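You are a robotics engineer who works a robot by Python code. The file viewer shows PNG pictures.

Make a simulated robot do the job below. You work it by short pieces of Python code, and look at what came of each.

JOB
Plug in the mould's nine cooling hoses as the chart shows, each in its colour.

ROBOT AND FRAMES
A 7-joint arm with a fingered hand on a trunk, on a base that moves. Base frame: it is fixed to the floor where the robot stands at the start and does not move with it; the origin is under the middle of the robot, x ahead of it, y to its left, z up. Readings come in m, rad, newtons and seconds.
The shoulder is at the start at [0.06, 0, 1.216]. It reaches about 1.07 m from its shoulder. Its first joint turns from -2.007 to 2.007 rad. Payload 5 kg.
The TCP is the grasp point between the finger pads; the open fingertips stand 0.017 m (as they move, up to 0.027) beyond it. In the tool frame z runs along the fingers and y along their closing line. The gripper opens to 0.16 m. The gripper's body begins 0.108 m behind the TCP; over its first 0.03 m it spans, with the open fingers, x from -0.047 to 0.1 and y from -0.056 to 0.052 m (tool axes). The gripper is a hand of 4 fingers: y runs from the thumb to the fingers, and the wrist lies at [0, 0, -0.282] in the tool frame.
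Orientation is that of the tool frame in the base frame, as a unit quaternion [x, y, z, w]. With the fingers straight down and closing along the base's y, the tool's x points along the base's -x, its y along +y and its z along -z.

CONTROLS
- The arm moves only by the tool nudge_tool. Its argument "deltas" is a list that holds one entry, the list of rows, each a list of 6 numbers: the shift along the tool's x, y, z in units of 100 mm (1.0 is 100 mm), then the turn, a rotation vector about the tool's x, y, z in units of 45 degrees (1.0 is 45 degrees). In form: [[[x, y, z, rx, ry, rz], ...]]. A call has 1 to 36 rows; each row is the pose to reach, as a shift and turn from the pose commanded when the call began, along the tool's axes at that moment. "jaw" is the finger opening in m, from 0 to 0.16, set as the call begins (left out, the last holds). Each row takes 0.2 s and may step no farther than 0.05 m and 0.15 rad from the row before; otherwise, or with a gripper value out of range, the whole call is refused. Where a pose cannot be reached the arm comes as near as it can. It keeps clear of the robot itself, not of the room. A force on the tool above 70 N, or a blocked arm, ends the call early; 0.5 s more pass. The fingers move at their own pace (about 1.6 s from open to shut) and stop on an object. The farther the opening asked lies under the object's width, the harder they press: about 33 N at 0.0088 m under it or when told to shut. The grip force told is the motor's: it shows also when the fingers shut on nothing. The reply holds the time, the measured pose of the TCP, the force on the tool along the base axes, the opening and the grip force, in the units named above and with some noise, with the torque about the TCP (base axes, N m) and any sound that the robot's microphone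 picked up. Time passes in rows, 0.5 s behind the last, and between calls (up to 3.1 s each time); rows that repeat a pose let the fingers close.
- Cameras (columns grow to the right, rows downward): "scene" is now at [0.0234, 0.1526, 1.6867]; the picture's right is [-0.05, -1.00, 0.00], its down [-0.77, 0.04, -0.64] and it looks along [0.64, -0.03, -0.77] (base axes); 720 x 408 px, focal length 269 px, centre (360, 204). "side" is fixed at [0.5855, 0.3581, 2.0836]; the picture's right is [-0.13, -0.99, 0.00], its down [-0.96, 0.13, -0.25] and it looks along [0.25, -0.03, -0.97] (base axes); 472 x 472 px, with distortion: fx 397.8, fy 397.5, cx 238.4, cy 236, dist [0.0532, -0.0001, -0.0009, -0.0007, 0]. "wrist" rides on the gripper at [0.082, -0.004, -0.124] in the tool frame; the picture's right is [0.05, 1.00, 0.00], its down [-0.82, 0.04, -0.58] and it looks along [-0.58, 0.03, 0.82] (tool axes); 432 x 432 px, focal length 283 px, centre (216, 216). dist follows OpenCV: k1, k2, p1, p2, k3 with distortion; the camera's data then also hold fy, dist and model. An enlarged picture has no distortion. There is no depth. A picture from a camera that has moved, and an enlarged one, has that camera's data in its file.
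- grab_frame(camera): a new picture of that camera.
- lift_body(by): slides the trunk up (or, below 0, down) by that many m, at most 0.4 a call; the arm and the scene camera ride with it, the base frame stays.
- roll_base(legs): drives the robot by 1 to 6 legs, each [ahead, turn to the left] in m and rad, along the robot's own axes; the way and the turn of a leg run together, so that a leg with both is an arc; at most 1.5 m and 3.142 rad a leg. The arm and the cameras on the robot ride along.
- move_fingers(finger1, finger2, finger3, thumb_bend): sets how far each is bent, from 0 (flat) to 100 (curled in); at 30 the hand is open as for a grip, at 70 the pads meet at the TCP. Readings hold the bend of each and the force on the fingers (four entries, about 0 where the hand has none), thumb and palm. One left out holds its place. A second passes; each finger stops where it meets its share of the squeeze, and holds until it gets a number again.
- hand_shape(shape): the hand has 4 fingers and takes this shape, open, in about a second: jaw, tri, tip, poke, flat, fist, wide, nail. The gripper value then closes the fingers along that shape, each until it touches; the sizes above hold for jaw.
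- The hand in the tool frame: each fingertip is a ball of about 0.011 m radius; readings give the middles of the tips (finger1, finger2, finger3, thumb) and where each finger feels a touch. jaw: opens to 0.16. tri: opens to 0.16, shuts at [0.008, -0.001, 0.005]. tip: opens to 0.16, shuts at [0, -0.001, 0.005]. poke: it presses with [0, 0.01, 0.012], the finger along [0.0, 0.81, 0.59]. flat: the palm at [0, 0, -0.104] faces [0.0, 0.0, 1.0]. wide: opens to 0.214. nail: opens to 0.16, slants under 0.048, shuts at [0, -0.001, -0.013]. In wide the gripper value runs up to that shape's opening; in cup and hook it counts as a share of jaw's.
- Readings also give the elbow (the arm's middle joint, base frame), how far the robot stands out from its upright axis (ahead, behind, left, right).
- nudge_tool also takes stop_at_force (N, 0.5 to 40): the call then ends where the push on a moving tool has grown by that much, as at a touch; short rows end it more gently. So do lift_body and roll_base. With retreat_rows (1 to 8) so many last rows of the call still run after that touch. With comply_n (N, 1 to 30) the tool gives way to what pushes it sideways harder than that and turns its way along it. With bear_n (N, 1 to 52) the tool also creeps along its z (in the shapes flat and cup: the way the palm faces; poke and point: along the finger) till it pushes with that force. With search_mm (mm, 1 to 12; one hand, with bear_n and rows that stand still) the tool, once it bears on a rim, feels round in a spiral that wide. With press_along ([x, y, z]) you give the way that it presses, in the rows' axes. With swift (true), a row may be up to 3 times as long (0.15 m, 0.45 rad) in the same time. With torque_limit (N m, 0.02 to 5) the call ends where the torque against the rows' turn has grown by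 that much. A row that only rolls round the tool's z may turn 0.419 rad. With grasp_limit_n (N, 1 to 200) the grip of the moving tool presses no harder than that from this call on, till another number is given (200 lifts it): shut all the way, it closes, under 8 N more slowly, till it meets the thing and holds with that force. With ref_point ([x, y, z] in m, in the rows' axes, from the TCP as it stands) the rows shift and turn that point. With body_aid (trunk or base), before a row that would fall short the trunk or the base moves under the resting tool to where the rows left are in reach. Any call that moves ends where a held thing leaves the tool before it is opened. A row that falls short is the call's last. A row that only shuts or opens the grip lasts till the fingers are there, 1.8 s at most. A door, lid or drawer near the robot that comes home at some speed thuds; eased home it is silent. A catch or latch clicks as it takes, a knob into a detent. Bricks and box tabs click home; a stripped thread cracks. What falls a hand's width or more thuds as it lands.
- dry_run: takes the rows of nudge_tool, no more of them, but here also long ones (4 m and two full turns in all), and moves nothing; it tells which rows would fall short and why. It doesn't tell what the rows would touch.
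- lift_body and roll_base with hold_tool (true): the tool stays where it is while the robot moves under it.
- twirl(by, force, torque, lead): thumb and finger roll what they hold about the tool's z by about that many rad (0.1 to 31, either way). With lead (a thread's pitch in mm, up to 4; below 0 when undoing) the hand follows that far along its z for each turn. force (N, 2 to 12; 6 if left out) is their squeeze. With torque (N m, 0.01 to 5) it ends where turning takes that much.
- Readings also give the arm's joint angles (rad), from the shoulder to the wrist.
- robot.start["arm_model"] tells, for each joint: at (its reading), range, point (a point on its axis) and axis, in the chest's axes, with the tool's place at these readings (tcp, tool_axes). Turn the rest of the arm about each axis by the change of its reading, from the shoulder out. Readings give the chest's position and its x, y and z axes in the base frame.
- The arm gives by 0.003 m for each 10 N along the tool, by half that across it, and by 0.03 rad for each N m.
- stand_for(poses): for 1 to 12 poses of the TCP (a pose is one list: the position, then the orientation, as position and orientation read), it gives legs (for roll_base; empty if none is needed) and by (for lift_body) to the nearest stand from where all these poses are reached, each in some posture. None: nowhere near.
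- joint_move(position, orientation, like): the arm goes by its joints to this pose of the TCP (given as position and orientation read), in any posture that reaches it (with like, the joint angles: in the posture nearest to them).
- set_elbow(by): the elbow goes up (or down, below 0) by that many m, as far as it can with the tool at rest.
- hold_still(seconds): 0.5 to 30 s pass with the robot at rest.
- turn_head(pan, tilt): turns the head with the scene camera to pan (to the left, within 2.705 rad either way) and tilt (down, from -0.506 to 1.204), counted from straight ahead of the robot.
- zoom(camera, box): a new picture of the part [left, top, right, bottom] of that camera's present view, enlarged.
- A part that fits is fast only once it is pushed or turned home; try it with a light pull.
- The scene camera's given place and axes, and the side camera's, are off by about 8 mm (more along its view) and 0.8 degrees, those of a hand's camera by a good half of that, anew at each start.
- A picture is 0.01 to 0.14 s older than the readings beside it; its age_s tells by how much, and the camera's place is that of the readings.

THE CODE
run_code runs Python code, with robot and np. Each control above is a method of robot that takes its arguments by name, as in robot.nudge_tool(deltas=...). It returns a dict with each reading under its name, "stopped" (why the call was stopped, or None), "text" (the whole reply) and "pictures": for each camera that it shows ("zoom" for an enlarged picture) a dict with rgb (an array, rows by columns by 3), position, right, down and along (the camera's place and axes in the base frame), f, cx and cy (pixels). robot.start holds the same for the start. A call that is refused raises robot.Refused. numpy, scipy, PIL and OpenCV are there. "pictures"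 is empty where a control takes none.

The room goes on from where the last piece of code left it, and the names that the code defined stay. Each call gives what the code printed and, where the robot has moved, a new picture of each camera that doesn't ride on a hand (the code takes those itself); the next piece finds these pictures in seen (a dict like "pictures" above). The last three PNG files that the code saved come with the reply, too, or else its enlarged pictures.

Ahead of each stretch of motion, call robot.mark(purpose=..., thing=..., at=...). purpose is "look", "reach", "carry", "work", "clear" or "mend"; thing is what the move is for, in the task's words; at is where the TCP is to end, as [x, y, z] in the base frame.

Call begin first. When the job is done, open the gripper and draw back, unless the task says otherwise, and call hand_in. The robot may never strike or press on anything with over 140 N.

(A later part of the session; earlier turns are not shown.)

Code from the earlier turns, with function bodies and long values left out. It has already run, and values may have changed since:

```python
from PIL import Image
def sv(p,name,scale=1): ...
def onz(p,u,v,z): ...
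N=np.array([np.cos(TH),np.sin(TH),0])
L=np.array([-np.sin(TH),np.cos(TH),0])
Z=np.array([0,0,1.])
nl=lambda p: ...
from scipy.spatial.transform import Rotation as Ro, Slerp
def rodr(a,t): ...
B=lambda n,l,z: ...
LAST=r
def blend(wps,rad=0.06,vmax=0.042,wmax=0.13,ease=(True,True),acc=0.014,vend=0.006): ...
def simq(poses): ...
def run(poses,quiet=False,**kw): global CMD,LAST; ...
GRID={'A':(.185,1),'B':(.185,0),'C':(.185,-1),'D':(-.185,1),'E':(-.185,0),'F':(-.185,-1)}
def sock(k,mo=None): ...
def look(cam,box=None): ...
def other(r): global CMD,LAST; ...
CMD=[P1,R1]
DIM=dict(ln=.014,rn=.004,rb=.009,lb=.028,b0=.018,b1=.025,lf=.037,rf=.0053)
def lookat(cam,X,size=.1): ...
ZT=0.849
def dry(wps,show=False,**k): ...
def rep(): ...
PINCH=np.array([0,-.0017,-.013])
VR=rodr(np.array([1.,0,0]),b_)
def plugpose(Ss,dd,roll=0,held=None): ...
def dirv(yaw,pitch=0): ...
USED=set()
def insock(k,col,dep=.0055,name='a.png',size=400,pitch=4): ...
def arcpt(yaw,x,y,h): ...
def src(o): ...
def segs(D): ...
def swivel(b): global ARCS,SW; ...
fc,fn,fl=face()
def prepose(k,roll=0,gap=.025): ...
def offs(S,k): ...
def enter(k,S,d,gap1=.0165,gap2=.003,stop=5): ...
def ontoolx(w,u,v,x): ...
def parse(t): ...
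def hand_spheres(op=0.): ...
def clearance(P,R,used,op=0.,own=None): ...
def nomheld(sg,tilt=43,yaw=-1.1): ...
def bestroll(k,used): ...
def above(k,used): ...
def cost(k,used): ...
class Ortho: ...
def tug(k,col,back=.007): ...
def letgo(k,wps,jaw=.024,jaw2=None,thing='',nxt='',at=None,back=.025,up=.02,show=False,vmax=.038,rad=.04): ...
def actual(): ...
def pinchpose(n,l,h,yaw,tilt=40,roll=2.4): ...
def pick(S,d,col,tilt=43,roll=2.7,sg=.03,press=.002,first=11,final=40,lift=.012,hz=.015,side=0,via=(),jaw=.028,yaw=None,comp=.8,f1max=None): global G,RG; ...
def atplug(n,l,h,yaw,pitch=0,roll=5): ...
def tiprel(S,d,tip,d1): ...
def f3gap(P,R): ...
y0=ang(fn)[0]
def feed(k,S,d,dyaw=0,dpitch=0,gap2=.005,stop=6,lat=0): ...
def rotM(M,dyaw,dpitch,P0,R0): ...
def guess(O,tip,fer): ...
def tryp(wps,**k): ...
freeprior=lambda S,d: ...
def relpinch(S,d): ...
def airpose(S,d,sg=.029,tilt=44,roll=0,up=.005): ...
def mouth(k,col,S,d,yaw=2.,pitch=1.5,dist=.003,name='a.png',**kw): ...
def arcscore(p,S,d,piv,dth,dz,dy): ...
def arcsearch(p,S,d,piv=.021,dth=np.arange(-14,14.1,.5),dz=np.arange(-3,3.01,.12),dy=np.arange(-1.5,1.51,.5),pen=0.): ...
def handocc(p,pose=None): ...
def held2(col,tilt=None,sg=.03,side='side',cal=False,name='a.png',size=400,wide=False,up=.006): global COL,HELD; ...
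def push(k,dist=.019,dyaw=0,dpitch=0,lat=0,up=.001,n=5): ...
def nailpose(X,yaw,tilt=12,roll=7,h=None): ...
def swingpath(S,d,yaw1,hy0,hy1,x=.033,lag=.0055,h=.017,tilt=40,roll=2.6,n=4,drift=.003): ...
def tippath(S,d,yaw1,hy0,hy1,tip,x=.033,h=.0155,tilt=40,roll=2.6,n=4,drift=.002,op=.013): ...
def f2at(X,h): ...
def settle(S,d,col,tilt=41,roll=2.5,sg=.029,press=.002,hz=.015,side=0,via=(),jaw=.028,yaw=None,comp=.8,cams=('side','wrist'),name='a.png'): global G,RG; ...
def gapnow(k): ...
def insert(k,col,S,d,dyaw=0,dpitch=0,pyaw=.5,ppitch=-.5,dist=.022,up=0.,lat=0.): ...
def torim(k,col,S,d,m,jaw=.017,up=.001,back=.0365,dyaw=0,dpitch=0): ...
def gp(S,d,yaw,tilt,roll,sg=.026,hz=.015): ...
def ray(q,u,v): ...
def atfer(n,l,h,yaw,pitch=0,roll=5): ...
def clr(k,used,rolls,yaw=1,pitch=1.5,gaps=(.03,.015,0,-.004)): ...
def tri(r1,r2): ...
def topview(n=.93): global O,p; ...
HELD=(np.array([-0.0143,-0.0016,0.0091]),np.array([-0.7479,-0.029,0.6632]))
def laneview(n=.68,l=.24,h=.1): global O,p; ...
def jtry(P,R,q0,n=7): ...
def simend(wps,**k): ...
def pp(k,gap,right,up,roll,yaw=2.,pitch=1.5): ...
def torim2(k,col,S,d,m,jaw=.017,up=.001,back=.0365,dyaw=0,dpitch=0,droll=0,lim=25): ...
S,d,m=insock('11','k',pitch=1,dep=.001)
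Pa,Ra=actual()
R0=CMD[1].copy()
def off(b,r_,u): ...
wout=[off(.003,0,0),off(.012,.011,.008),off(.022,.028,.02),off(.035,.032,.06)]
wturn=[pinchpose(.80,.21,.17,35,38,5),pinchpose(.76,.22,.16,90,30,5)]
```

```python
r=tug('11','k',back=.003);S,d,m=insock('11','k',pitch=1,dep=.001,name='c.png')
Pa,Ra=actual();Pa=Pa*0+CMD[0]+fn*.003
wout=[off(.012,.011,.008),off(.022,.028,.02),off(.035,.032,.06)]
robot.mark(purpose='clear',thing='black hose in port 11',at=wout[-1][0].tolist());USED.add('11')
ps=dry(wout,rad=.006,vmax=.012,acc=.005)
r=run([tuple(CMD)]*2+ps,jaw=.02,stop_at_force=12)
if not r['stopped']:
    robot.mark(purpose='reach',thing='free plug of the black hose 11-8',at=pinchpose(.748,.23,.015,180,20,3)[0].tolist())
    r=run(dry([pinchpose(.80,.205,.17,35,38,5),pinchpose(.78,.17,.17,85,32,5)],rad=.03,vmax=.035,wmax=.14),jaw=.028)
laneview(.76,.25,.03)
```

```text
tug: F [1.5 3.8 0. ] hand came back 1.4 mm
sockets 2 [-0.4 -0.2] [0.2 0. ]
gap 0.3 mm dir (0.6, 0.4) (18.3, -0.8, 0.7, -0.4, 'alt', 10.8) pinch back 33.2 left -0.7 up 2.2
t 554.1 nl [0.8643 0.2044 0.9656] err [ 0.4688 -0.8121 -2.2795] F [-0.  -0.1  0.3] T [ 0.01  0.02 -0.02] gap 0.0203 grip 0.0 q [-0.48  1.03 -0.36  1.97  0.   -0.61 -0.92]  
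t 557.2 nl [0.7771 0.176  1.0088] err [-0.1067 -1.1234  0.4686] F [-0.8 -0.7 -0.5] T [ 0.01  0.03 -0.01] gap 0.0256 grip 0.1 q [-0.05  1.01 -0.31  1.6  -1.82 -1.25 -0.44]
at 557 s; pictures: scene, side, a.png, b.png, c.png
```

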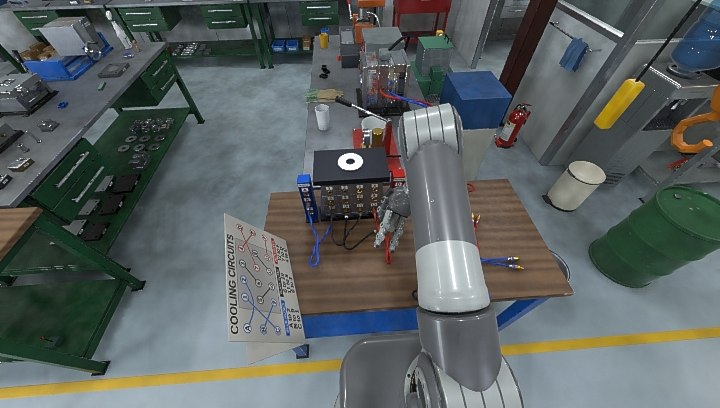

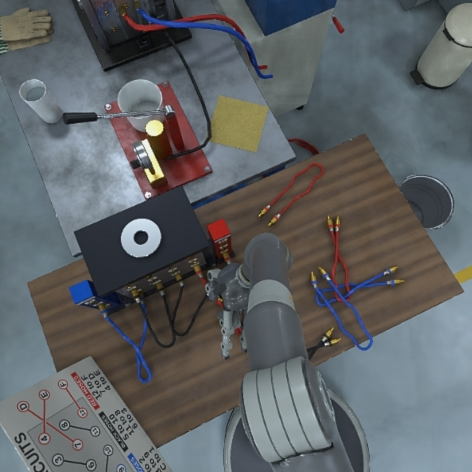

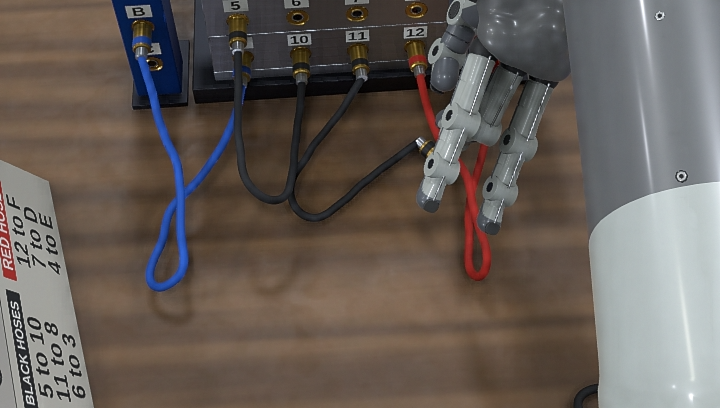

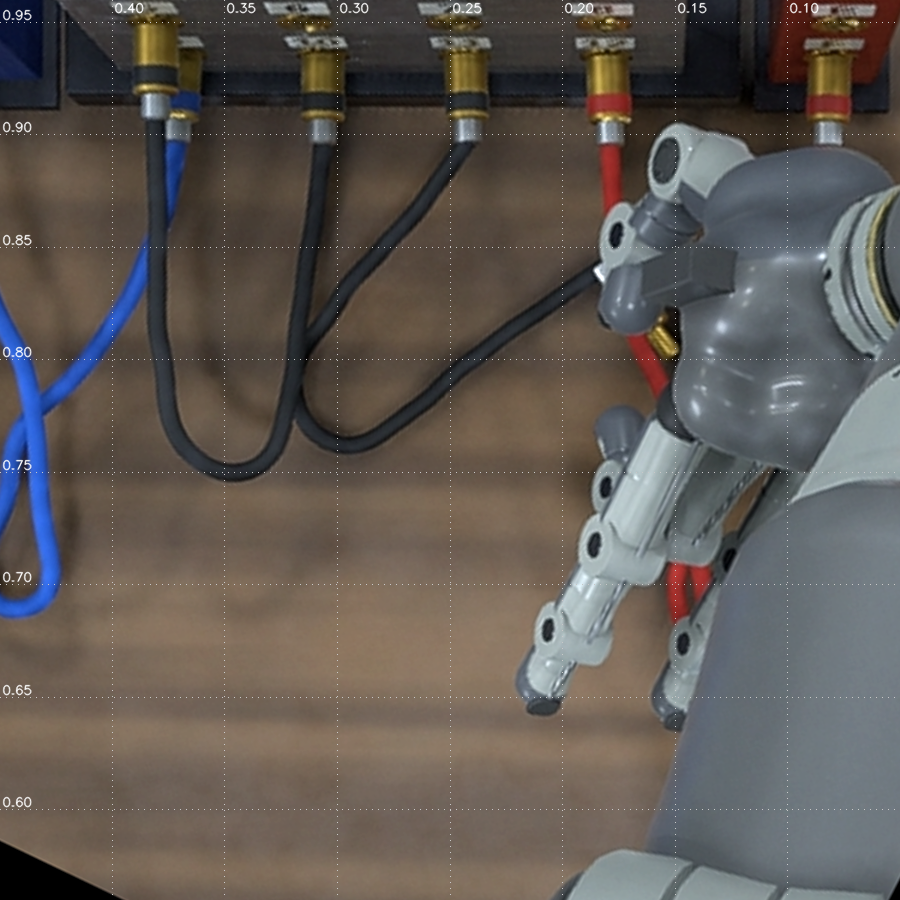

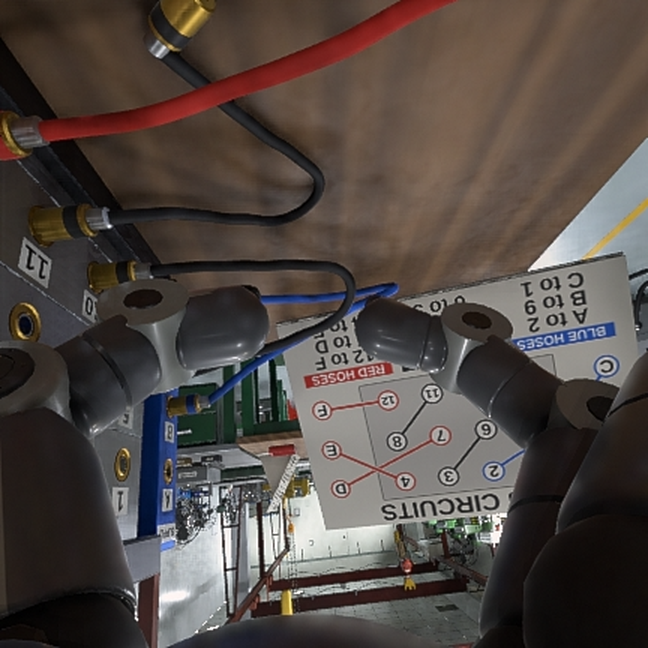

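```python
O=Ortho(.78,.24,.3)
Xh=B(.80,.241,ZT+.002);Ph,Rh=nailpose(Xh,80,13,5,h=.002)
O.show('a.png',hands=[(Ph,Rh,.013)],hmax=.075)
print([(round(float(a)*1e3,1),b) for a,b in clearance(Ph,Rh,USED,.013)[:6]])
wps=[(Ph+Z*.12-N*.01-L*.01,Rh),(Ph+Z*.03,Rh)]
pull=[nailpose(B(.76,.262,0),72,10,5,h=.005),nailpose(B(.72,.275,0),62,8,5,h=.005),nailpose(B(.69,.275,0),52,6,4,h=.004),nailpose(B(.645,.27,0),42,4,3,h=.003)]
ps=tryp(wps+[(Ph,Rh)]+pull,rad=.02,vmax=.03)
```

```text
[(-0.5, 'th-bench'), (9.4, 'th-11'), (18.2, 'th-12'), (33.3, 'th-base'), (38.1, 'th-face'), (57.7, 'wrist-top')]
14 every row is in reach
[[-0.1   1.01 -0.33  1.62 -1.83 -1.18 -0.43  0.  ]
 [-0.34  1.02 -0.42  1.64 -1.91 -0.96 -0.28  0.  ]
 [-0.38  1.13 -0.42  1.57 -1.91 -0.89 -0.25  0.  ]
 [-0.35  1.27 -0.38  1.47 -1.88 -0.84 -0.28  0.  ]
 [-0.43  1.23 -0.37  1.61 -1.83 -0.7  -0.24  0.  ]
 [-0.51  1.17 -0.34  1.8  -1.72 -0.54 -0.17  0.  ]
 [-0.52  1.12 -0.28  1.95 -1.56 -0.39 -0.19  0.  ]]
at 557 s; pictures: scene, side, a.png
```

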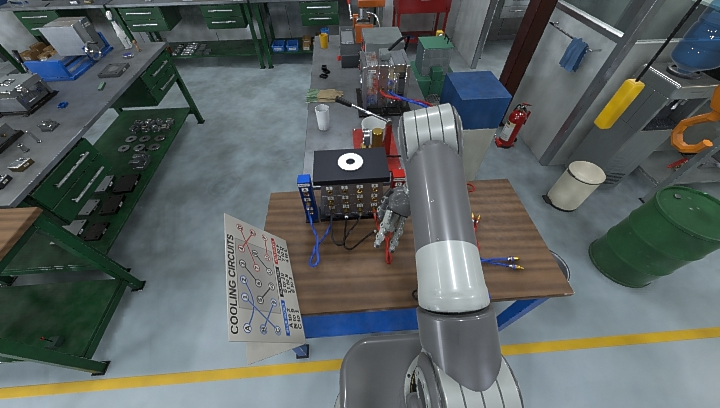

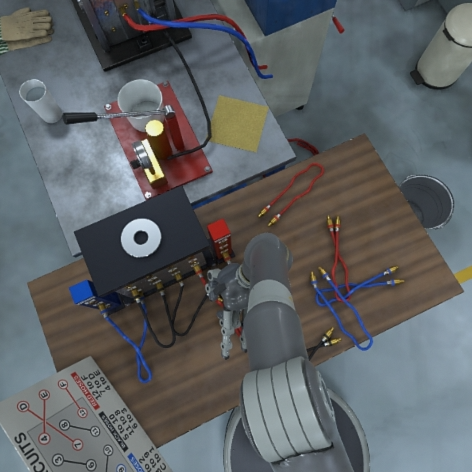

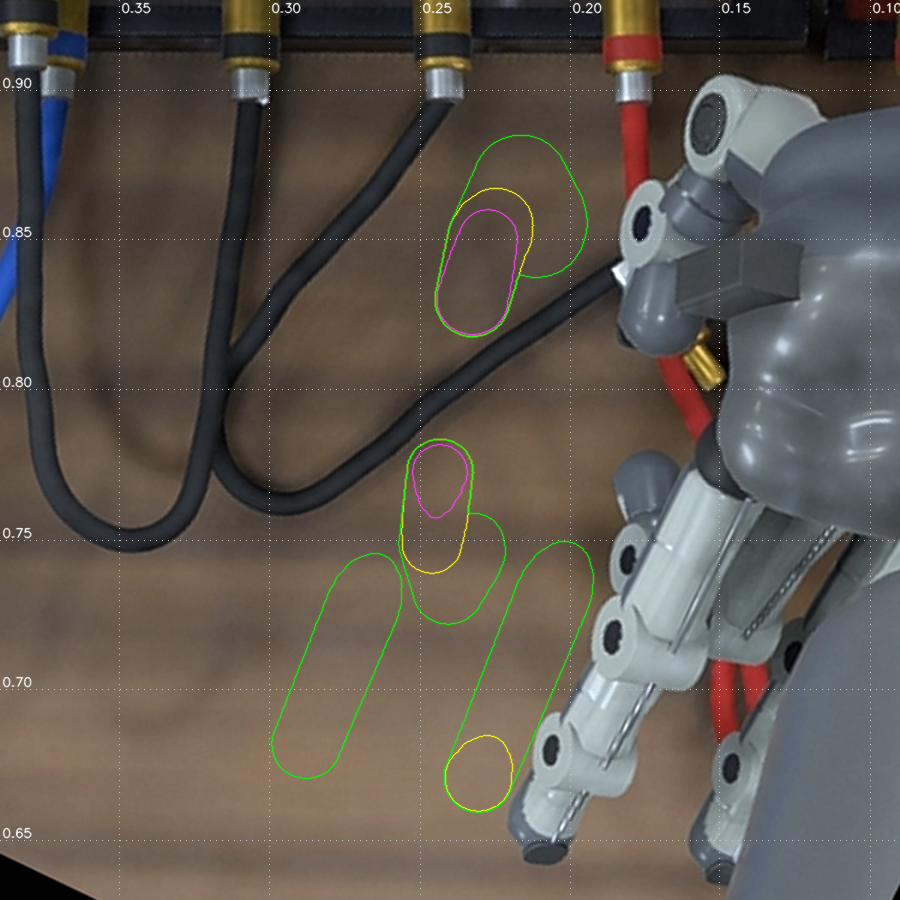

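```python
print(LAST['text'])
laneview(.76,.24,.05)
print(PINCH, HELD, DIM)
```

```text
time: 557.2
position: [0.6847, 0.4075, 1.0088]
orientation: [0.747, -0.6, -0.26, -0.117]
force: [-0.6, -0.9, -0.5]
wrist_torque: [0.0, 0.03, -0.01]
finger_gap: 0.0256
grasp_force: 0.1
shape: nail
bend: [1.0, 69.0, 1.0, 53.0]
finger forces: [0.0, 0.0, 0.0, 0.1, 0.0, 0.0]
fingertips: [[0.0299, 0.1243, -0.0135], [-0.0003, 0.025, -0.0121], [-0.0298, 0.1248, -0.0155], [0.0006, -0.0277, -0.0137]]
joint angles: [-0.047, 1.014, -0.312, 1.595, -1.82, -1.246, -0.443]
elbow: [0.5037, 0.3081, 1.5461]
joints allow a turn about the tool's z of: [3.316, -2.618]
trunk travel left (down, up): [-0.984, 0.006]
robot x, y, heading: [0.1153, 0.1833, 0.3]
stands out: [0.708, 0.302, 0.345, 0.345]
chest position: [0.1147, 0.1837, 1.3742]
chest axes: [[0.9553, 0.2957, 0.0], [-0.2957, 0.9553, -0.0002], [-0.0001, 0.0001, 1.0]]
head pan, tilt: [-0.051, 0.876]
[ 0.     -0.0017 -0.013 ] (array([-0.0144, -0.001 ,  0.009 ]), array([-0.8278, -0.0781,  0.5555])) {'ln': 0.014, 'rn': 0.0042, 'rb': 0.0089, 'lb': 0.028, 'b0': 0.017, 'b1': 0.025, 'lf': 0.037, 'rf': 0.0053}
at 557 s; pictures: a.png, b.png, c.png
```

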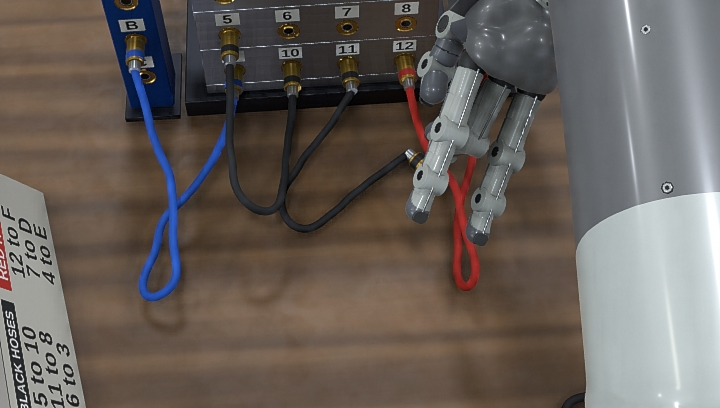

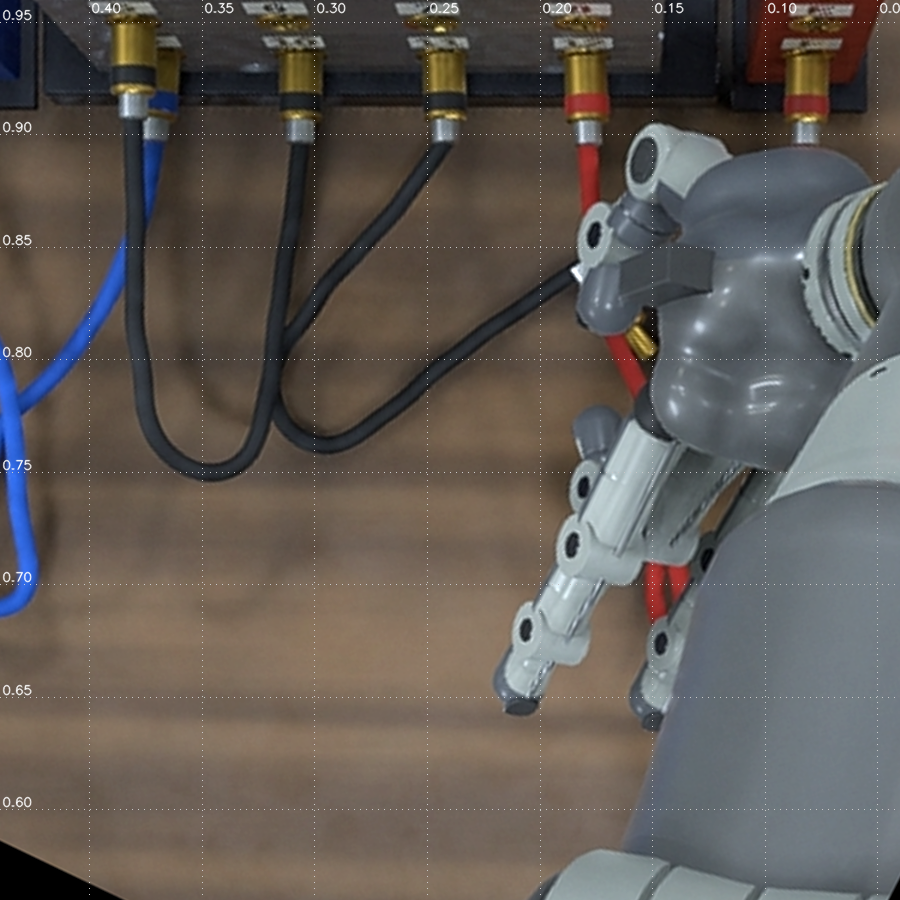

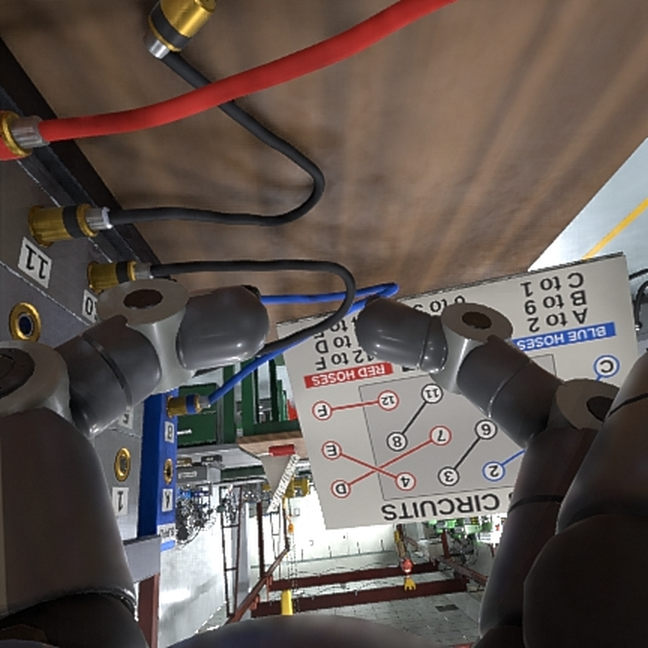

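```python
print([ (nl(p).round(3)) for p,R in wps]); print([ (nl(p).round(3)) for p,R in pull])
def mir(n,l,h,psi,lean=43,roll=0): return pinchpose(n,l,h,psi+180,-lean,roll)
w2=list(wps)+list(pull)+[nailpose(B(.61,.27,ZT),20,10,5,h=.004),nailpose(B(.64,.27,ZT),80,0,5,h=.004),mir(.66,.27,.015,-90,40,2.5),mir(.70,.25,.08,-45),mir(.80,.19,.13,0),mir(.88,.179,.13,0)]
ps=blend([tuple(CMD)]+w2);Q=simq(ps)
for p_,q_ in list(zip(ps,Q))[::2]: print(nl(p_[0]).round(3),q_.round(2))
print([ (j['range']) for j in robot.start['arm_model']['joints']] if 'joints' in robot.start['arm_model'] else robot.start['arm_model'])
```

```text
[array([0.788, 0.231, 0.97 ]), array([0.798, 0.241, 0.88 ])]
[array([0.759, 0.263, 0.853]), array([0.719, 0.276, 0.853]), array([0.689, 0.276, 0.852]), array([0.644, 0.271, 0.851])]
[0.779 0.183 1.004] [-0.09  1.01 -0.33  1.61 -1.83 -1.2  -0.43  0.  ]
[0.785 0.215 0.981] [-0.28  1.01 -0.4   1.64 -1.89 -1.   -0.32  0.  ]
[0.794 0.237 0.922] [-0.38  1.14 -0.42  1.57 -1.91 -0.89 -0.25  0.  ]
[0.768 0.257 0.86 ] [-0.42  1.23 -0.38  1.59 -1.84 -0.74 -0.24  0.  ]
[0.712 0.276 0.853] [-0.5   1.17 -0.34  1.78 -1.73 -0.56 -0.18  0.  ]
[0.658 0.273 0.851] [-0.52  1.12 -0.28  1.95 -1.56 -0.39 -0.19  0.  ]
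[0.627 0.271 0.852] [-0.52  1.1  -0.25  2.08 -1.03 -0.38 -0.48  0.  ]
[0.614 0.271 0.852] [-0.57  1.11 -0.28  2.14 -0.81 -0.48 -0.53  0.  ]
[0.618 0.271 0.852] [-0.55  1.11 -0.28  2.1  -1.04 -0.43 -0.54  0.  ]
[0.625 0.271 0.852] [-0.55  1.11 -0.28  2.03 -1.38 -0.4  -0.47  0.  ]
[0.632 0.271 0.852] [-0.61  1.14 -0.35  1.97 -1.64 -0.46 -0.39  0.  ]
[0.638 0.27  0.852] [-0.73  1.18 -0.44  1.9  -1.83 -0.54 -0.29  0.  ]
[0.645 0.267 0.853] [-0.96  1.3  -0.61  1.79 -2.03 -0.69  0.07  0.  ]
[0.652 0.264 0.854] [-1.13  1.46 -0.74  1.64 -2.17 -0.9   0.41  0.  ]
[0.661 0.26  0.86 ] [-1.22  1.56 -0.81  1.54 -2.27 -1.01  0.54  0.  ]
[0.675 0.254 0.879] [-1.32  1.55 -0.84  1.66 -2.34 -0.82  0.34  0.  ]
[0.691 0.248 0.901] [-1.39  1.5  -0.84  1.82 -2.42 -0.54  0.07  0.  ]
[0.71  0.239 0.921] [-1.37  1.42 -0.8   1.97 -2.53 -0.2  -0.23  0.  ]
[0.742 0.222 0.938] [-1.22  1.3  -0.72  2.07 -2.77  0.19 -0.52  0.  ]
[0.776 0.205 0.954] [-0.81  1.09 -0.46  2.14 -2.86  0.61 -1.22  0.  ]
[0.817 0.188 0.968] [ 0.11  1.    0.31  2.11 -2.86  0.91 -2.26  0.03]
[0.876 0.178 0.97 ] [ 0.28  1.08  0.47  1.95 -2.86  0.81 -2.5   0.  ]
{'at': [-0.01798, -0.00367, 0.73513, 1.7476, -0.50388, 1.67395, -1.32418], 'range': [[-1.95477, 1.95477], [-0.31416, 2.70526], [-2.56563, 2.56563], [0.03491, 2.56563], [-2.86234, 2.86234], [-2.86234, 2.86234], [-3.00197, 3.00197]], 'point': [[0.06, -0.0002, -0.0999], [0.06, -0.0002, 0.0001], [0.0595, -0.0002, 0.1161], [0.0874, 0.0268, 0.3871], [0.1827, 0.1162, 0.4042], [0.3749, 0.2962, 0.358], [0.3749, 0.2962, 0.288]], 'axis': [[0.0, 0.0001, -1.0], [-0.018, 0.9998, 0.0001], [-0.0038, -0.0002, 1.0], [-0.684, 0.7295, -0.0024], [0.7188, 0.6734, -0.1731], [-0.2112, 0.8397, -0.5002], [-0.0001, -0.0001, -1.0]], 'slides': [False, False, False, False, False, False, False], 'tcp':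 [0.3748, 0.2962, 0.0762], 'tool_axes': [[-1.0, 0.0002, 0.0001], [0.0002, 1.0, -0.0001], [-0.0001, -0.0001, -1.0]]}
at 557 s; pictures: none, as the robot has not moved
```

```python
def mirheld(sg=.026,tilt=43,up=.005):
    t=np.radians(tilt);d=np.array([np.cos(t),0,np.sin(t)]);return np.array([0,-.0012,-.013])+d*sg+np.array([-np.sin(t),0,np.cos(t)])*up,d
H0=HELD
for tl in (35,43,50,58):
  HELD=mirheld(.027,tl)
  for roll in (180,165,150,195):
    o=[]
    for gap in (.02,0):
        P,R=plugpose(sock('8' if '8' in GRID else 8)-fn*gap,dirv(y0-2.5,1),roll);o+=clearance(P,R,USED,0)
    o=sorted(o);s_=set();print(tl,roll,[(round(float(a)*1e3,1),str(b)) for a,b in o if not (b in s_ or s_.add(b))][:5])
HELD=H0
w2=list(wps)+list(pull)+[nailpose(B(.61,.27,ZT),20,5,5,h=.004),nailpose(B(.66,.27,ZT),-30,0,5,h=.03),nailpose(B(.68,.26,ZT),-90,0,5,h=.03),mir(.68,.26,.015,90,43,2.5),mir(.72,.25,.10,45),mir(.80,.19,.13,0),mir(.88,.179,.13,0)]
ps=blend([tuple(CMD)]+w2);Q=simq(ps)
for p_,q_ in list(zip(ps,Q))[::3]: print(nl(p_[0]).round(3),q_.round(2))
```

```text
35 180 [(-9.9, 'cam-top'), (0.2, 'f1-mfR'), (13.7, 'cam-face'), (43.2, 'f3-F'), (44.4, 'f2-12')]
35 165 [(-12.9, 'cam-top'), (-1.3, 'f1-mfR'), (8.4, 'cam-face'), (40.8, 'th-11'), (42.2, 'th-12')]
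35 150 [(-14.7, 'cam-top'), (-2.1, 'cam-face'), (-1.6, 'f1-mfR'), (31.0, 'th-11'), (37.5, 'th-12')]
35 195 [(-9.4, 'cam-top'), (1.0, 'f1-mfR'), (11.7, 'cam-face'), (16.2, 'f3-F'), (40.6, 'f2-12')]
43 180 [(2.8, 'f1-mfR'), (8.4, 'cam-top'), (14.5, 'th-face'), (39.7, 'f3-F'), (44.6, 'f2-12')]
43 165 [(1.7, 'f1-mfR'), (6.3, 'cam-top'), (14.3, 'th-face'), (40.2, 'th-11'), (42.1, 'th-12')]
43 150 [(1.3, 'f1-mfR'), (4.6, 'cam-top'), (14.3, 'th-face'), (30.4, 'th-11'), (37.4, 'th-12')]
43 195 [(3.8, 'f1-mfR'), (9.6, 'cam-top'), (12.7, 'f3-F'), (14.6, 'th-face'), (40.8, 'f2-12')]
50 180 [(5.5, 'f1-mfR'), (14.5, 'th-face'), (24.6, 'cam-top'), (36.9, 'f3-F'), (44.7, 'f2-12')]
50 165 [(4.6, 'f1-mfR'), (14.4, 'th-face'), (22.9, 'cam-top'), (39.6, 'th-11'), (42.0, 'th-12')]
50 150 [(4.2, 'f1-mfR'), (14.4, 'th-face'), (21.2, 'cam-top'), (29.7, 'th-11'), (37.3, 'th-12')]
50 195 [(6.6, 'f1-mfR'), (9.8, 'f3-F'), (14.7, 'th-face'), (26.1, 'cam-top'), (41.0, 'f2-12')]
58 180 [(9.0, 'f1-mfR'), (14.6, 'th-face'), (34.1, 'f3-F'), (42.8, 'cam-top'), (45.0, 'f2-12')]
58 165 [(8.2, 'f1-mfR'), (14.5, 'th-face'), (38.8, 'th-11'), (41.2, 'cam-top'), (41.9, 'th-12')]
58 150 [(7.8, 'f1-mfR'), (14.4, 'th-face'), (26.6, 'f1-top'), (28.7, 'th-11'), (37.1, 'th-12')]
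58 195 [(6.8, 'f3-F'), (10.0, 'f1-mfR'), (14.8, 'th-face'), (41.2, 'f2-12'), (44.3, 'cam-top')]
[0.779 0.183 1.004] [-0.09  1.01 -0.33  1.61 -1.83 -1.2  -0.43  0.  ]
[0.79  0.23  0.956] [-0.36  1.06 -0.43  1.62 -1.92 -0.93 -0.26  0.  ]
[0.765 0.259 0.859] [-0.42  1.23 -0.38  1.6  -1.84 -0.73 -0.24  0.  ]
[0.685 0.275 0.852] [-0.52  1.15 -0.32  1.87 -1.65 -0.47 -0.16  0.  ]
[0.624 0.271 0.852] [-0.5   1.09 -0.22  2.06 -1.23 -0.33 -0.3   0.  ]
[0.623 0.271 0.859] [-0.42  1.06 -0.14  2.09 -1.09 -0.25 -0.13  0.  ]
[0.646 0.271 0.87 ] [-0.18  1.03  0.1   2.04 -1.15  0.01  0.05  0.  ]
[0.663 0.27  0.878] [-0.13  1.03  0.16  2.   -0.99  0.11  0.21  0.  ]
[0.671 0.266 0.878] [-0.2   1.02  0.08  1.99 -0.8   0.07  0.46  0.  ]
[0.679 0.262 0.878] [-0.25  1.02  0.03  1.98 -0.61  0.07  0.68  0.  ]
[0.682 0.263 0.87 ] [ 0.13  1.09  0.28  1.99 -0.64 -0.01  0.63  0.  ]
[0.683 0.267 0.859] [ 0.78  1.48  0.72  1.89 -0.93  0.22  0.25  0.  ]
[0.699 0.264 0.885] [ 0.86  1.47  0.71  1.98 -0.8  -0.01  0.41  0.  ]
[0.721 0.256 0.926] [ 0.69  1.25  0.6   2.16 -0.3  -0.5   0.67  0.  ]
[0.756 0.231 0.95 ] [ 0.6   1.19  0.61  2.22  0.18 -0.81  0.81  0.  ]
[0.796 0.198 0.965] [ 0.52  1.17  0.66  2.18  0.62 -1.04  0.97  0.  ]
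[0.876 0.178 0.97 ] [ 0.44  1.17  0.65  1.95  0.77 -0.91  0.87  0.  ]
at 557 s; pictures: none, as the robot has not moved
```

```python
print(nl(Ph))
robot.mark(purpose='reach',thing='black hose 11-8, near its free plug',at=Ph.tolist())
r=run(dry(list(wps),rad=.03,vmax=.035),jaw=.022);rep()
laneview(.78,.24,.03)
O.show('b.png',hands=[(Ph,Rh,.011)])
```

```text
[0.7985 0.2415 0.8502]
t 559.1 nl [0.7967 0.2406 0.8809] err [-1.7487 -0.9261  0.7399] F [ 0.2 -0.1  0.3] T [ 0.    0.01 -0.05] gap 0.0213 grip 0.0 q [-0.36  1.23 -0.4   1.49 -1.89 -0.87 -0.26]  
 pinch z 0.8932 ff [0.0, 0.0, 0.0, 0.0, 0.1, 0.1] touch None tips [[29.7, 121.4, -13.2], [-0.2, 20.8, -11.9], [-29.8, 124.8, -15.5], [0.3, -24.1, -13.6]]
at 559 s; pictures: scene, side, a.png, c.png, b.png
```

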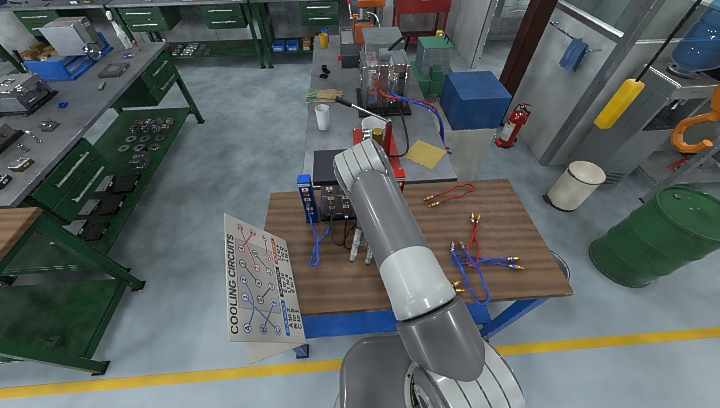

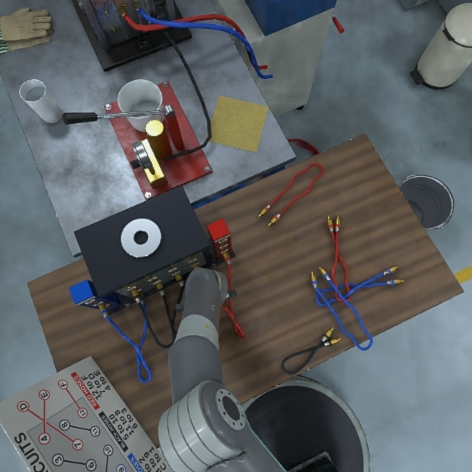

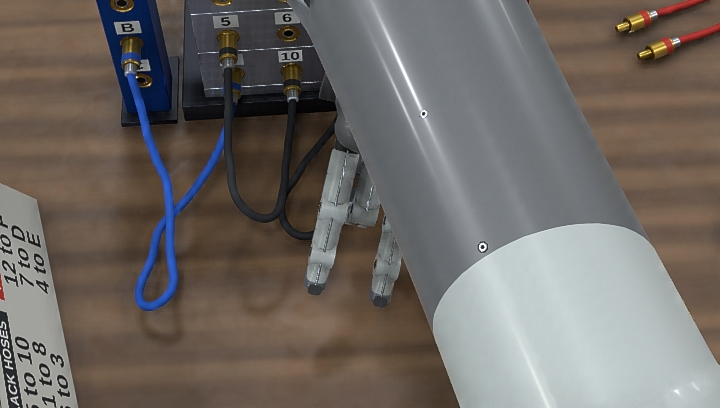

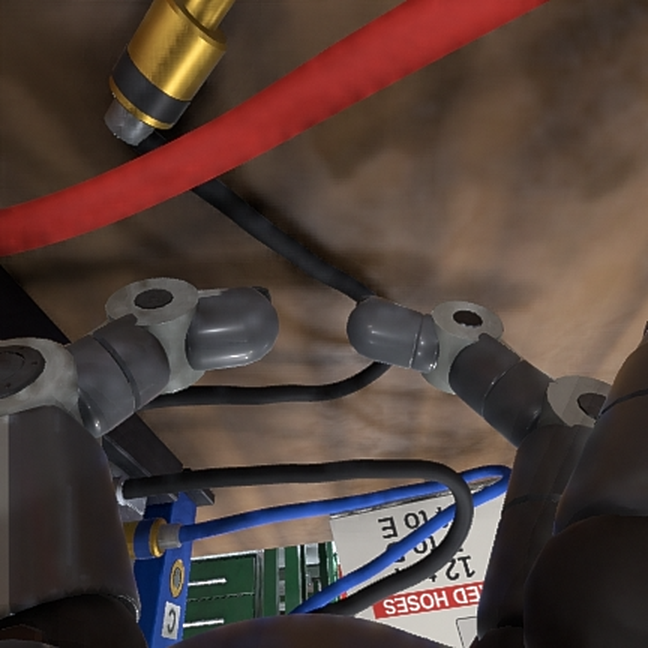

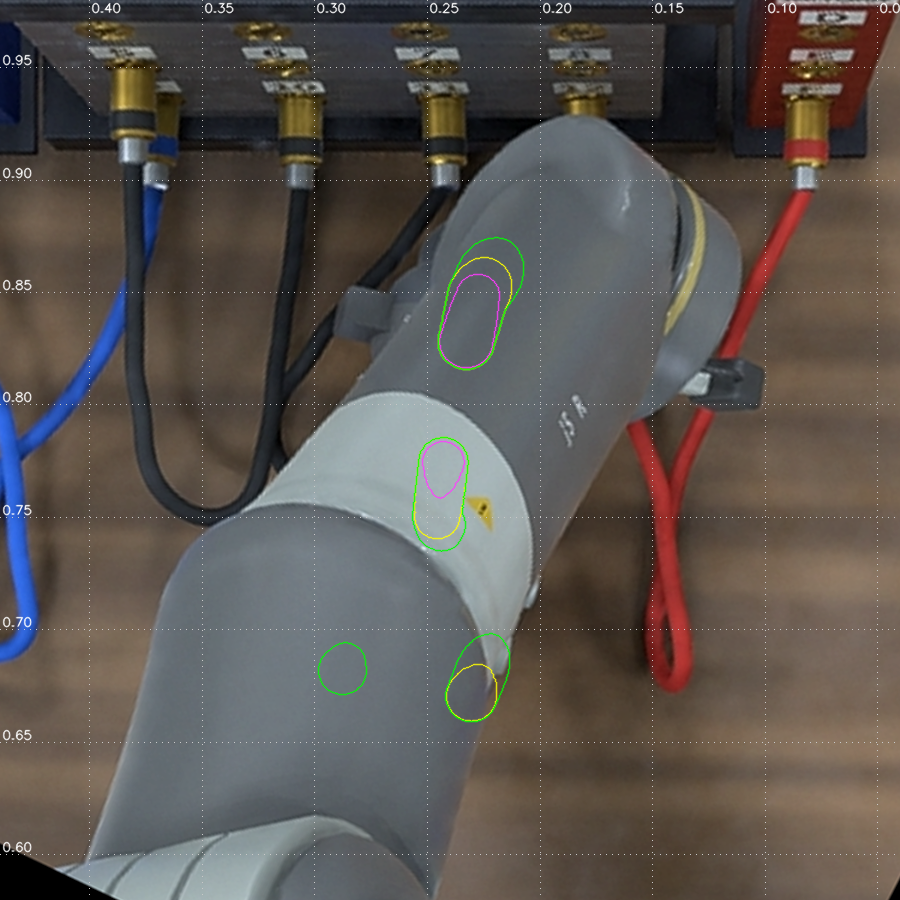

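```python
w=look('wrist')
for u,v in [(215,196),(260,233),(300,262),(360,296)]: print(nl(onz(w,u/1.5,v/1.5,ZT+.004)).round(4))
for u,v in [(20,228),(180,170),(300,108),(480,10)]: print('red',nl(onz(w,u/1.5,v/1.5,ZT+.06)).round(4))
P,R=actual();print(nl(P+R@np.array([.082,-.004,-.124])))
```

```text
[0.8254 0.2111 0.853 ]
[0.8141 0.2286 0.853 ]
[0.8018 0.245  0.853 ]
[0.7791 0.2689 0.853 ]
red [0.8492 0.1789 0.909 ]
red [0.8144 0.1721 0.909 ]
red [0.7912 0.1647 0.909 ]
red [0.7629 0.155  0.909 ]
[0.7927 0.1321 0.9821]
at 559 s; pictures: none, as the robot has not moved
```

```python
Ph,Rh=nailpose(B(.8035,.2435,0),80,13,5,h=.002)
print(nl(Ph),[(round(float(a)*1e3,1),str(b)) for a,b in clearance(Ph,Rh,USED,.013) if 'bench' not in b][:3])
r=run(dry([(Ph+Z*.008,Rh),(Ph-Z*.002,Rh)],rad=.004,vmax=.012),jaw=.026);rep()
sv(look('wrist'),'c.png',1.5)
```

```text
[0.802  0.244  0.8502] [(5.4, 'th-11'), (18.6, 'th-12'), (30.2, 'th-base')]
t 560.1 nl [0.8018 0.2421 0.8511] err [-0.2322 -1.9017  2.9399] F [-0.   0.3  5.1] T [-0.05 -0.12  0.  ] gap 0.0248 grip 0.2 q [-0.35  1.31 -0.38  1.42 -1.87 -0.85 -0.27]  
 pinch z 0.8626 ff [0.0, 0.0, 0.0, 0.0, 5.1, 0.1] touch [None, None, None, [0.008, -0.0254, -0.0039]] tips [[29.7, 121.4, -13.2], [0.6, 23.2, -12.1], [-29.8, 124.8, -15.5], [-0.6, -24.1, -15.2]]
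at 560 s; pictures: scene, side, c.png
```

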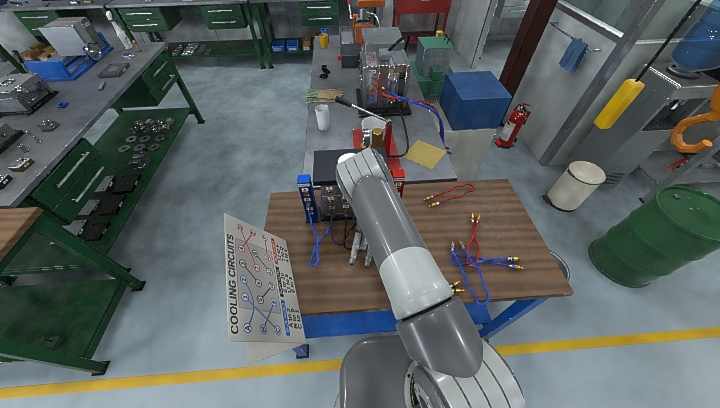

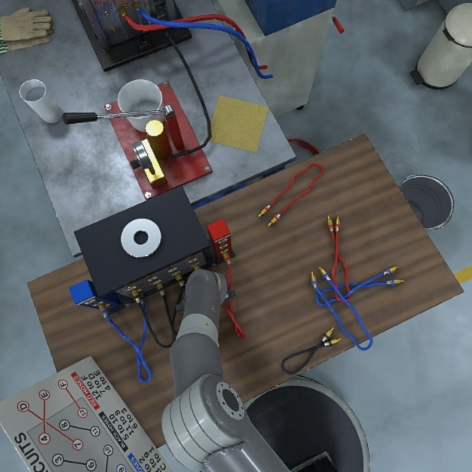

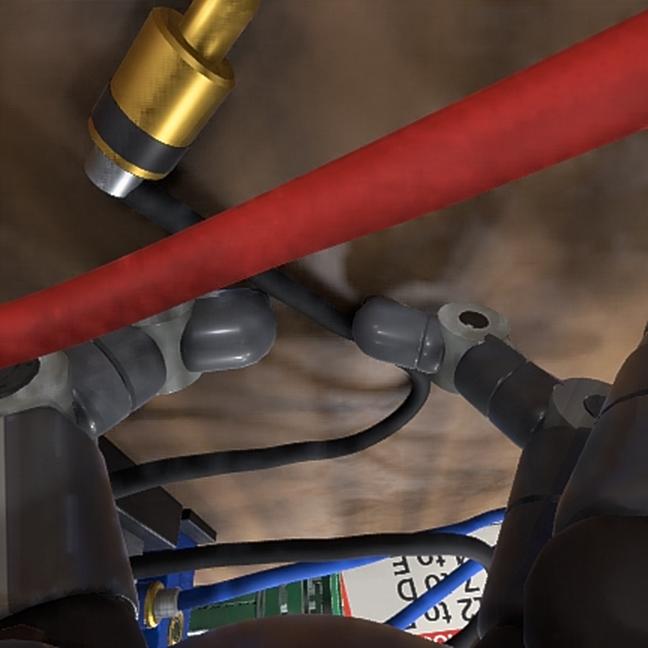

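```python
r=run([tuple(CMD)],jaw=0.0,grasp_limit_n=11,quiet=True);rep();print(r['finger_gap'])
sv(look('wrist'),'a.png',1.5)
if r['finger_gap']>.002:
    robot.mark(purpose='carry',thing='black hose 11-8, free end',at=pull[2][0].tolist())
    r=run(dry([(Ph+Z*.005-N*.008,Rh)]+pull[:3],rad=.02,vmax=.018));rep()
    O=Ortho(.72,.24,.4);O.show('b.png');sv(look('wrist'),'c.png',1.5)
```

```text
pinch z 0.8634 ff [0.0, 0.1, 0.0, 0.0, 4.0, 0.0] touch [None, None, None, [0.0078, -0.0193, -0.0031]] tips [[30.2, 121.1, -10.8], [0.0, 14.0, -9.8], [-29.8, 124.8, -15.5], [0.4, -18.3, -13.3]]
0.0082
t 563.5 nl [0.6892 0.2741 0.8565] err [ 0.4139 -1.9178  4.3875] F [ 3.8 -2.5  7.1] T [0.28 0.68 0.03] gap 0.0001 grip 10.8 q [-0.53  1.16 -0.35  1.84 -1.7  -0.53 -0.08]  
 pinch z 0.8680 ff [7.5, 0.0, 0.0, 0.1, 0.0, 0.0] touch [[0.0304, 0.0973, 0.011], None, None, None] tips [[29.8, 98.0, 3.4], [-0.3, 8.1, -10.5], [-30.1, 95.7, 4.6], [-0.2, -15.2, -13.8]]
at 564 s; pictures: scene, side, a.png, b.png, c.png
```

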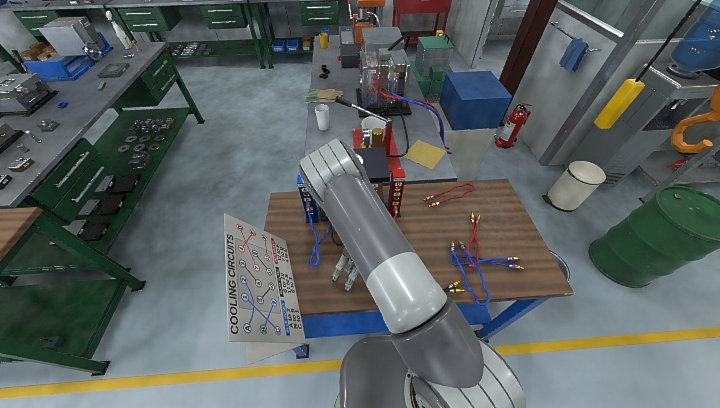

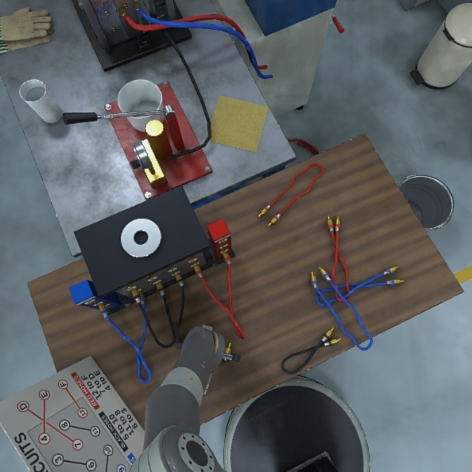

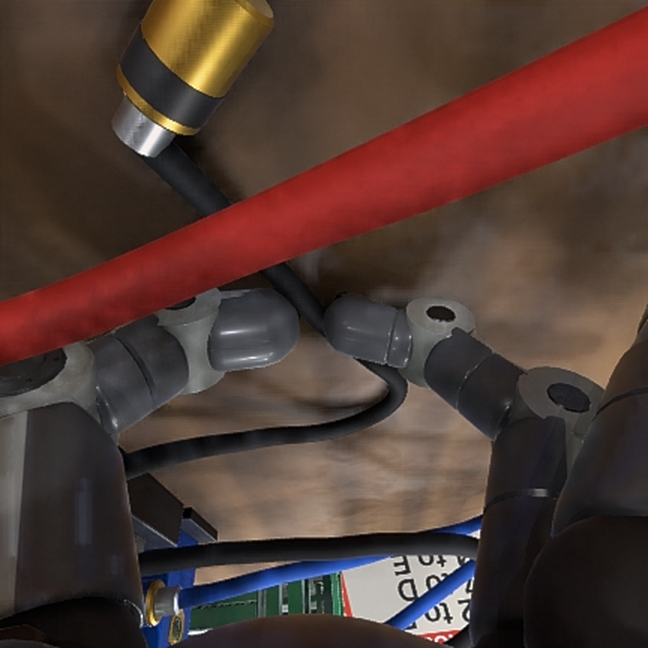

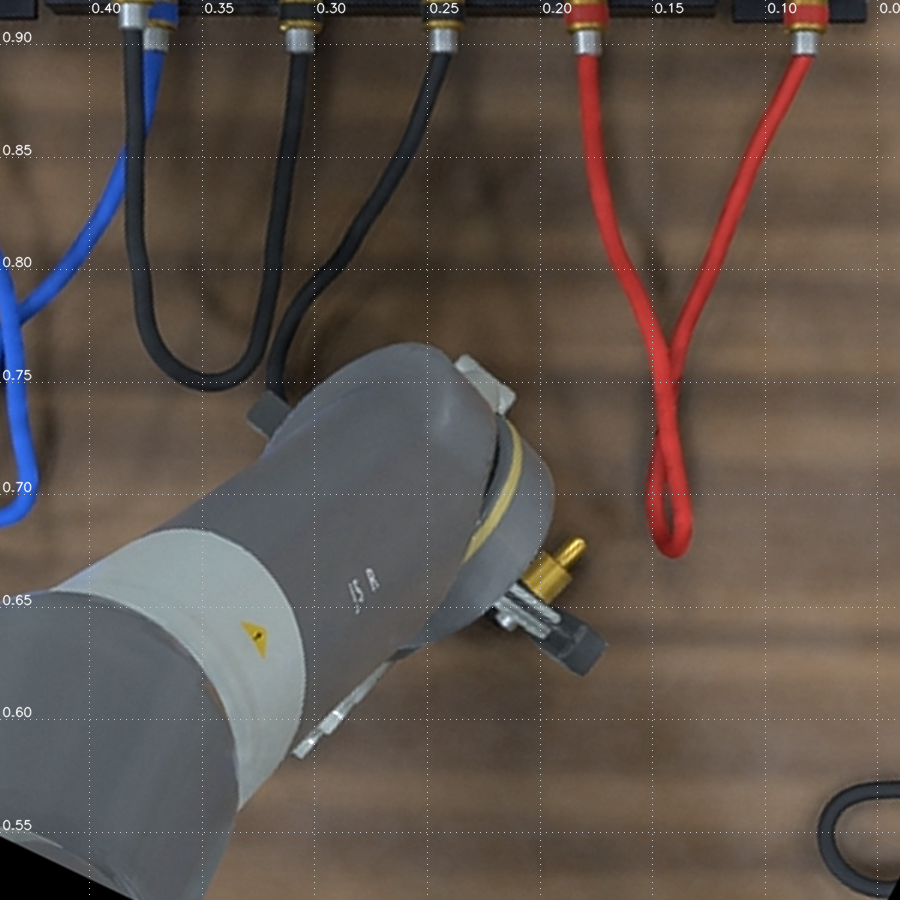

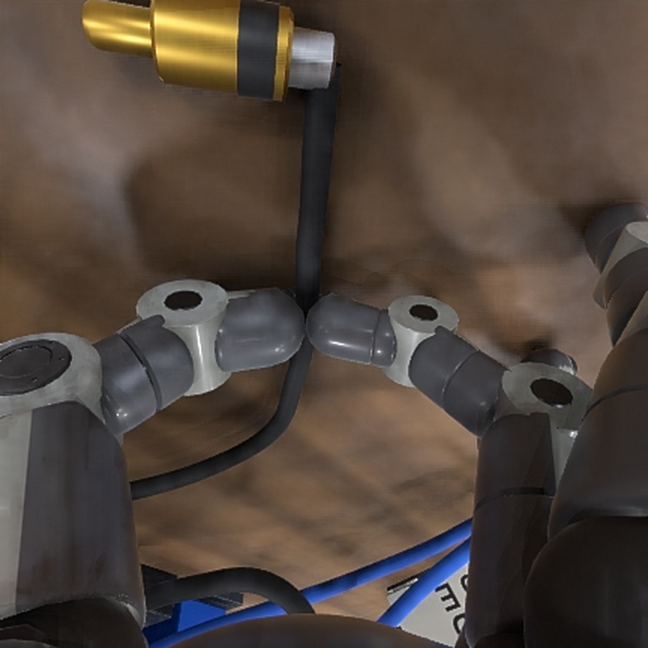

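```python
p=look('wrist',[150,160,260,270]);im=(255*(p['rgb']/255.)**.6).astype(np.uint8);Image.fromarray(im).save('a.png')
p=lookat('scene',B(.68,.26,ZT+.02),.25);sv(p,'b.png')
w=look('wrist')
for u,v in [(85,25),(335,60),(318,150),(308,290),(292,390),(250,450),(135,490)]: print(nl(onz(w,u/1.5,v/1.5,ZT+.007)).round(4))
print(LAST['text'])
```

```text
[0.683  0.1825 0.856 ]
[0.643  0.2194 0.856 ]
[0.6582 0.2337 0.856 ]
[0.6876 0.2688 0.856 ]
[0.7232 0.3057 0.856 ]
[0.7649 0.327  0.856 ]
[0.8313 0.3149 0.856 ]
time: 563.5
position: [0.5708, 0.4737, 0.8565]
orientation: [-0.567, 0.821, 0.064, 0.014]
force: [4.4, -1.2, 7.1]
wrist_torque: [0.06, 0.73, 0.03]
finger_gap: 0.0001
grasp_force: 10.8
shape: nail
bend: [24.0, 75.0, 26.0, 86.0]
finger forces: [7.5, 0.0, 0.0, 0.1, 0.0, 0.0]
fingertips: [[0.0298, 0.098, 0.0034], [-0.0003, 0.0081, -0.0105], [-0.0301, 0.0957, 0.0046], [-0.0002, -0.0152, -0.0138]]
touch: [[0.0304, 0.0973, 0.011], -, -, -]
joint angles: [-0.534, 1.155, -0.346, 1.843, -1.695, -0.529, -0.082]
elbow: [0.4294, 0.4638, 1.5001]
joints allow a turn about the tool's z of: [3.142, -3.665]
trunk travel left (down, up): [-0.984, 0.006]
robot x, y, heading: [0.1154, 0.1833, 0.3]
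stands out: [0.598, 0.302, 0.345, 0.345]
chest position: [0.1147, 0.1836, 1.3743]
chest axes: [[0.9553, 0.2956, 0.0], [-0.2956, 0.9553, -0.0001], [-0.0001, 0.0001, 1.0]]
head pan, tilt: [-0.051, 0.876]
at 564 s; pictures: a.png, b.png
```

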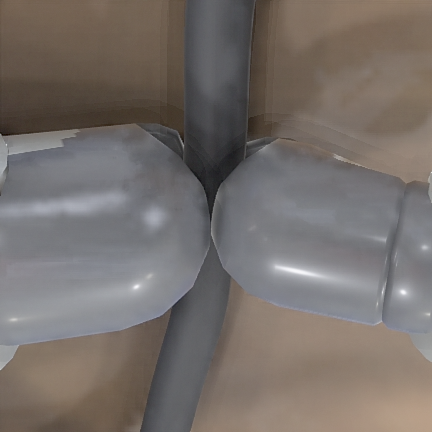

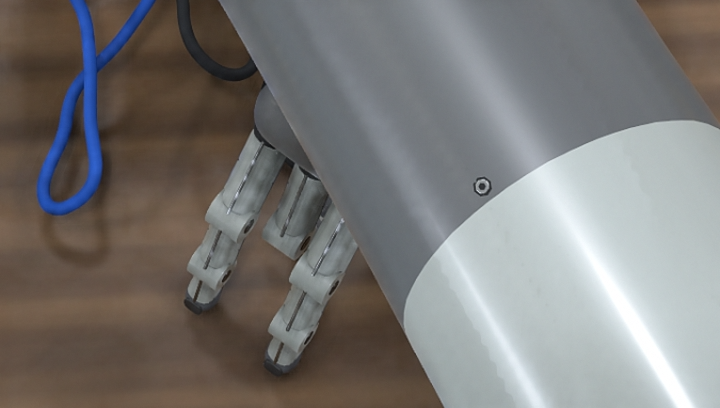

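```python
print(Ro.from_matrix(VR).as_rotvec(degrees=True))
for lean in (-43,-30,-15):
    P,R=pinchpose(.62,.25,.0155,52,lean,2.7)
    print(lean,[round(float((P+R@np.array(t))[2]-ZT),4) for t in ([.0299,.1243,-.0135],[-.0298,.1248,-.0155],[0,.011,-.0105],[0,-.017,-.0138],[0,-.0403,-.0213])])
wp=[pinchpose(.668,.266,.016,52,-10,2.7),pinchpose(.645,.258,.016,52,-28,2.7),pinchpose(.625,.25,.016,52,-41,3)]
ps=tryp(wp,rad=.02,vmax=.012,wmax=.1)
```

```text
[3.3 0.  0. ]
-43 [0.0475, 0.0083, 0.0148, 0.0147, 0.0181]
-30 [0.0431, 0.015, 0.0146, 0.0147, 0.0189]
-15 [0.0366, 0.0232, 0.0144, 0.0147, 0.0195]
9 every row is in reach
[[-0.61  1.18 -0.4   1.82 -1.79 -0.57  0.08  0.  ]
 [-0.75  1.26 -0.53  1.73 -1.97 -0.77  0.47  0.  ]
 [-0.83  1.35 -0.61  1.62 -2.08 -0.98  0.75  0.  ]
 [-0.87  1.44 -0.64  1.49 -2.16 -1.19  0.99  0.  ]
 [-0.88  1.52 -0.64  1.37 -2.2  -1.39  1.18  0.  ]]
at 564 s; pictures: scene, side
```

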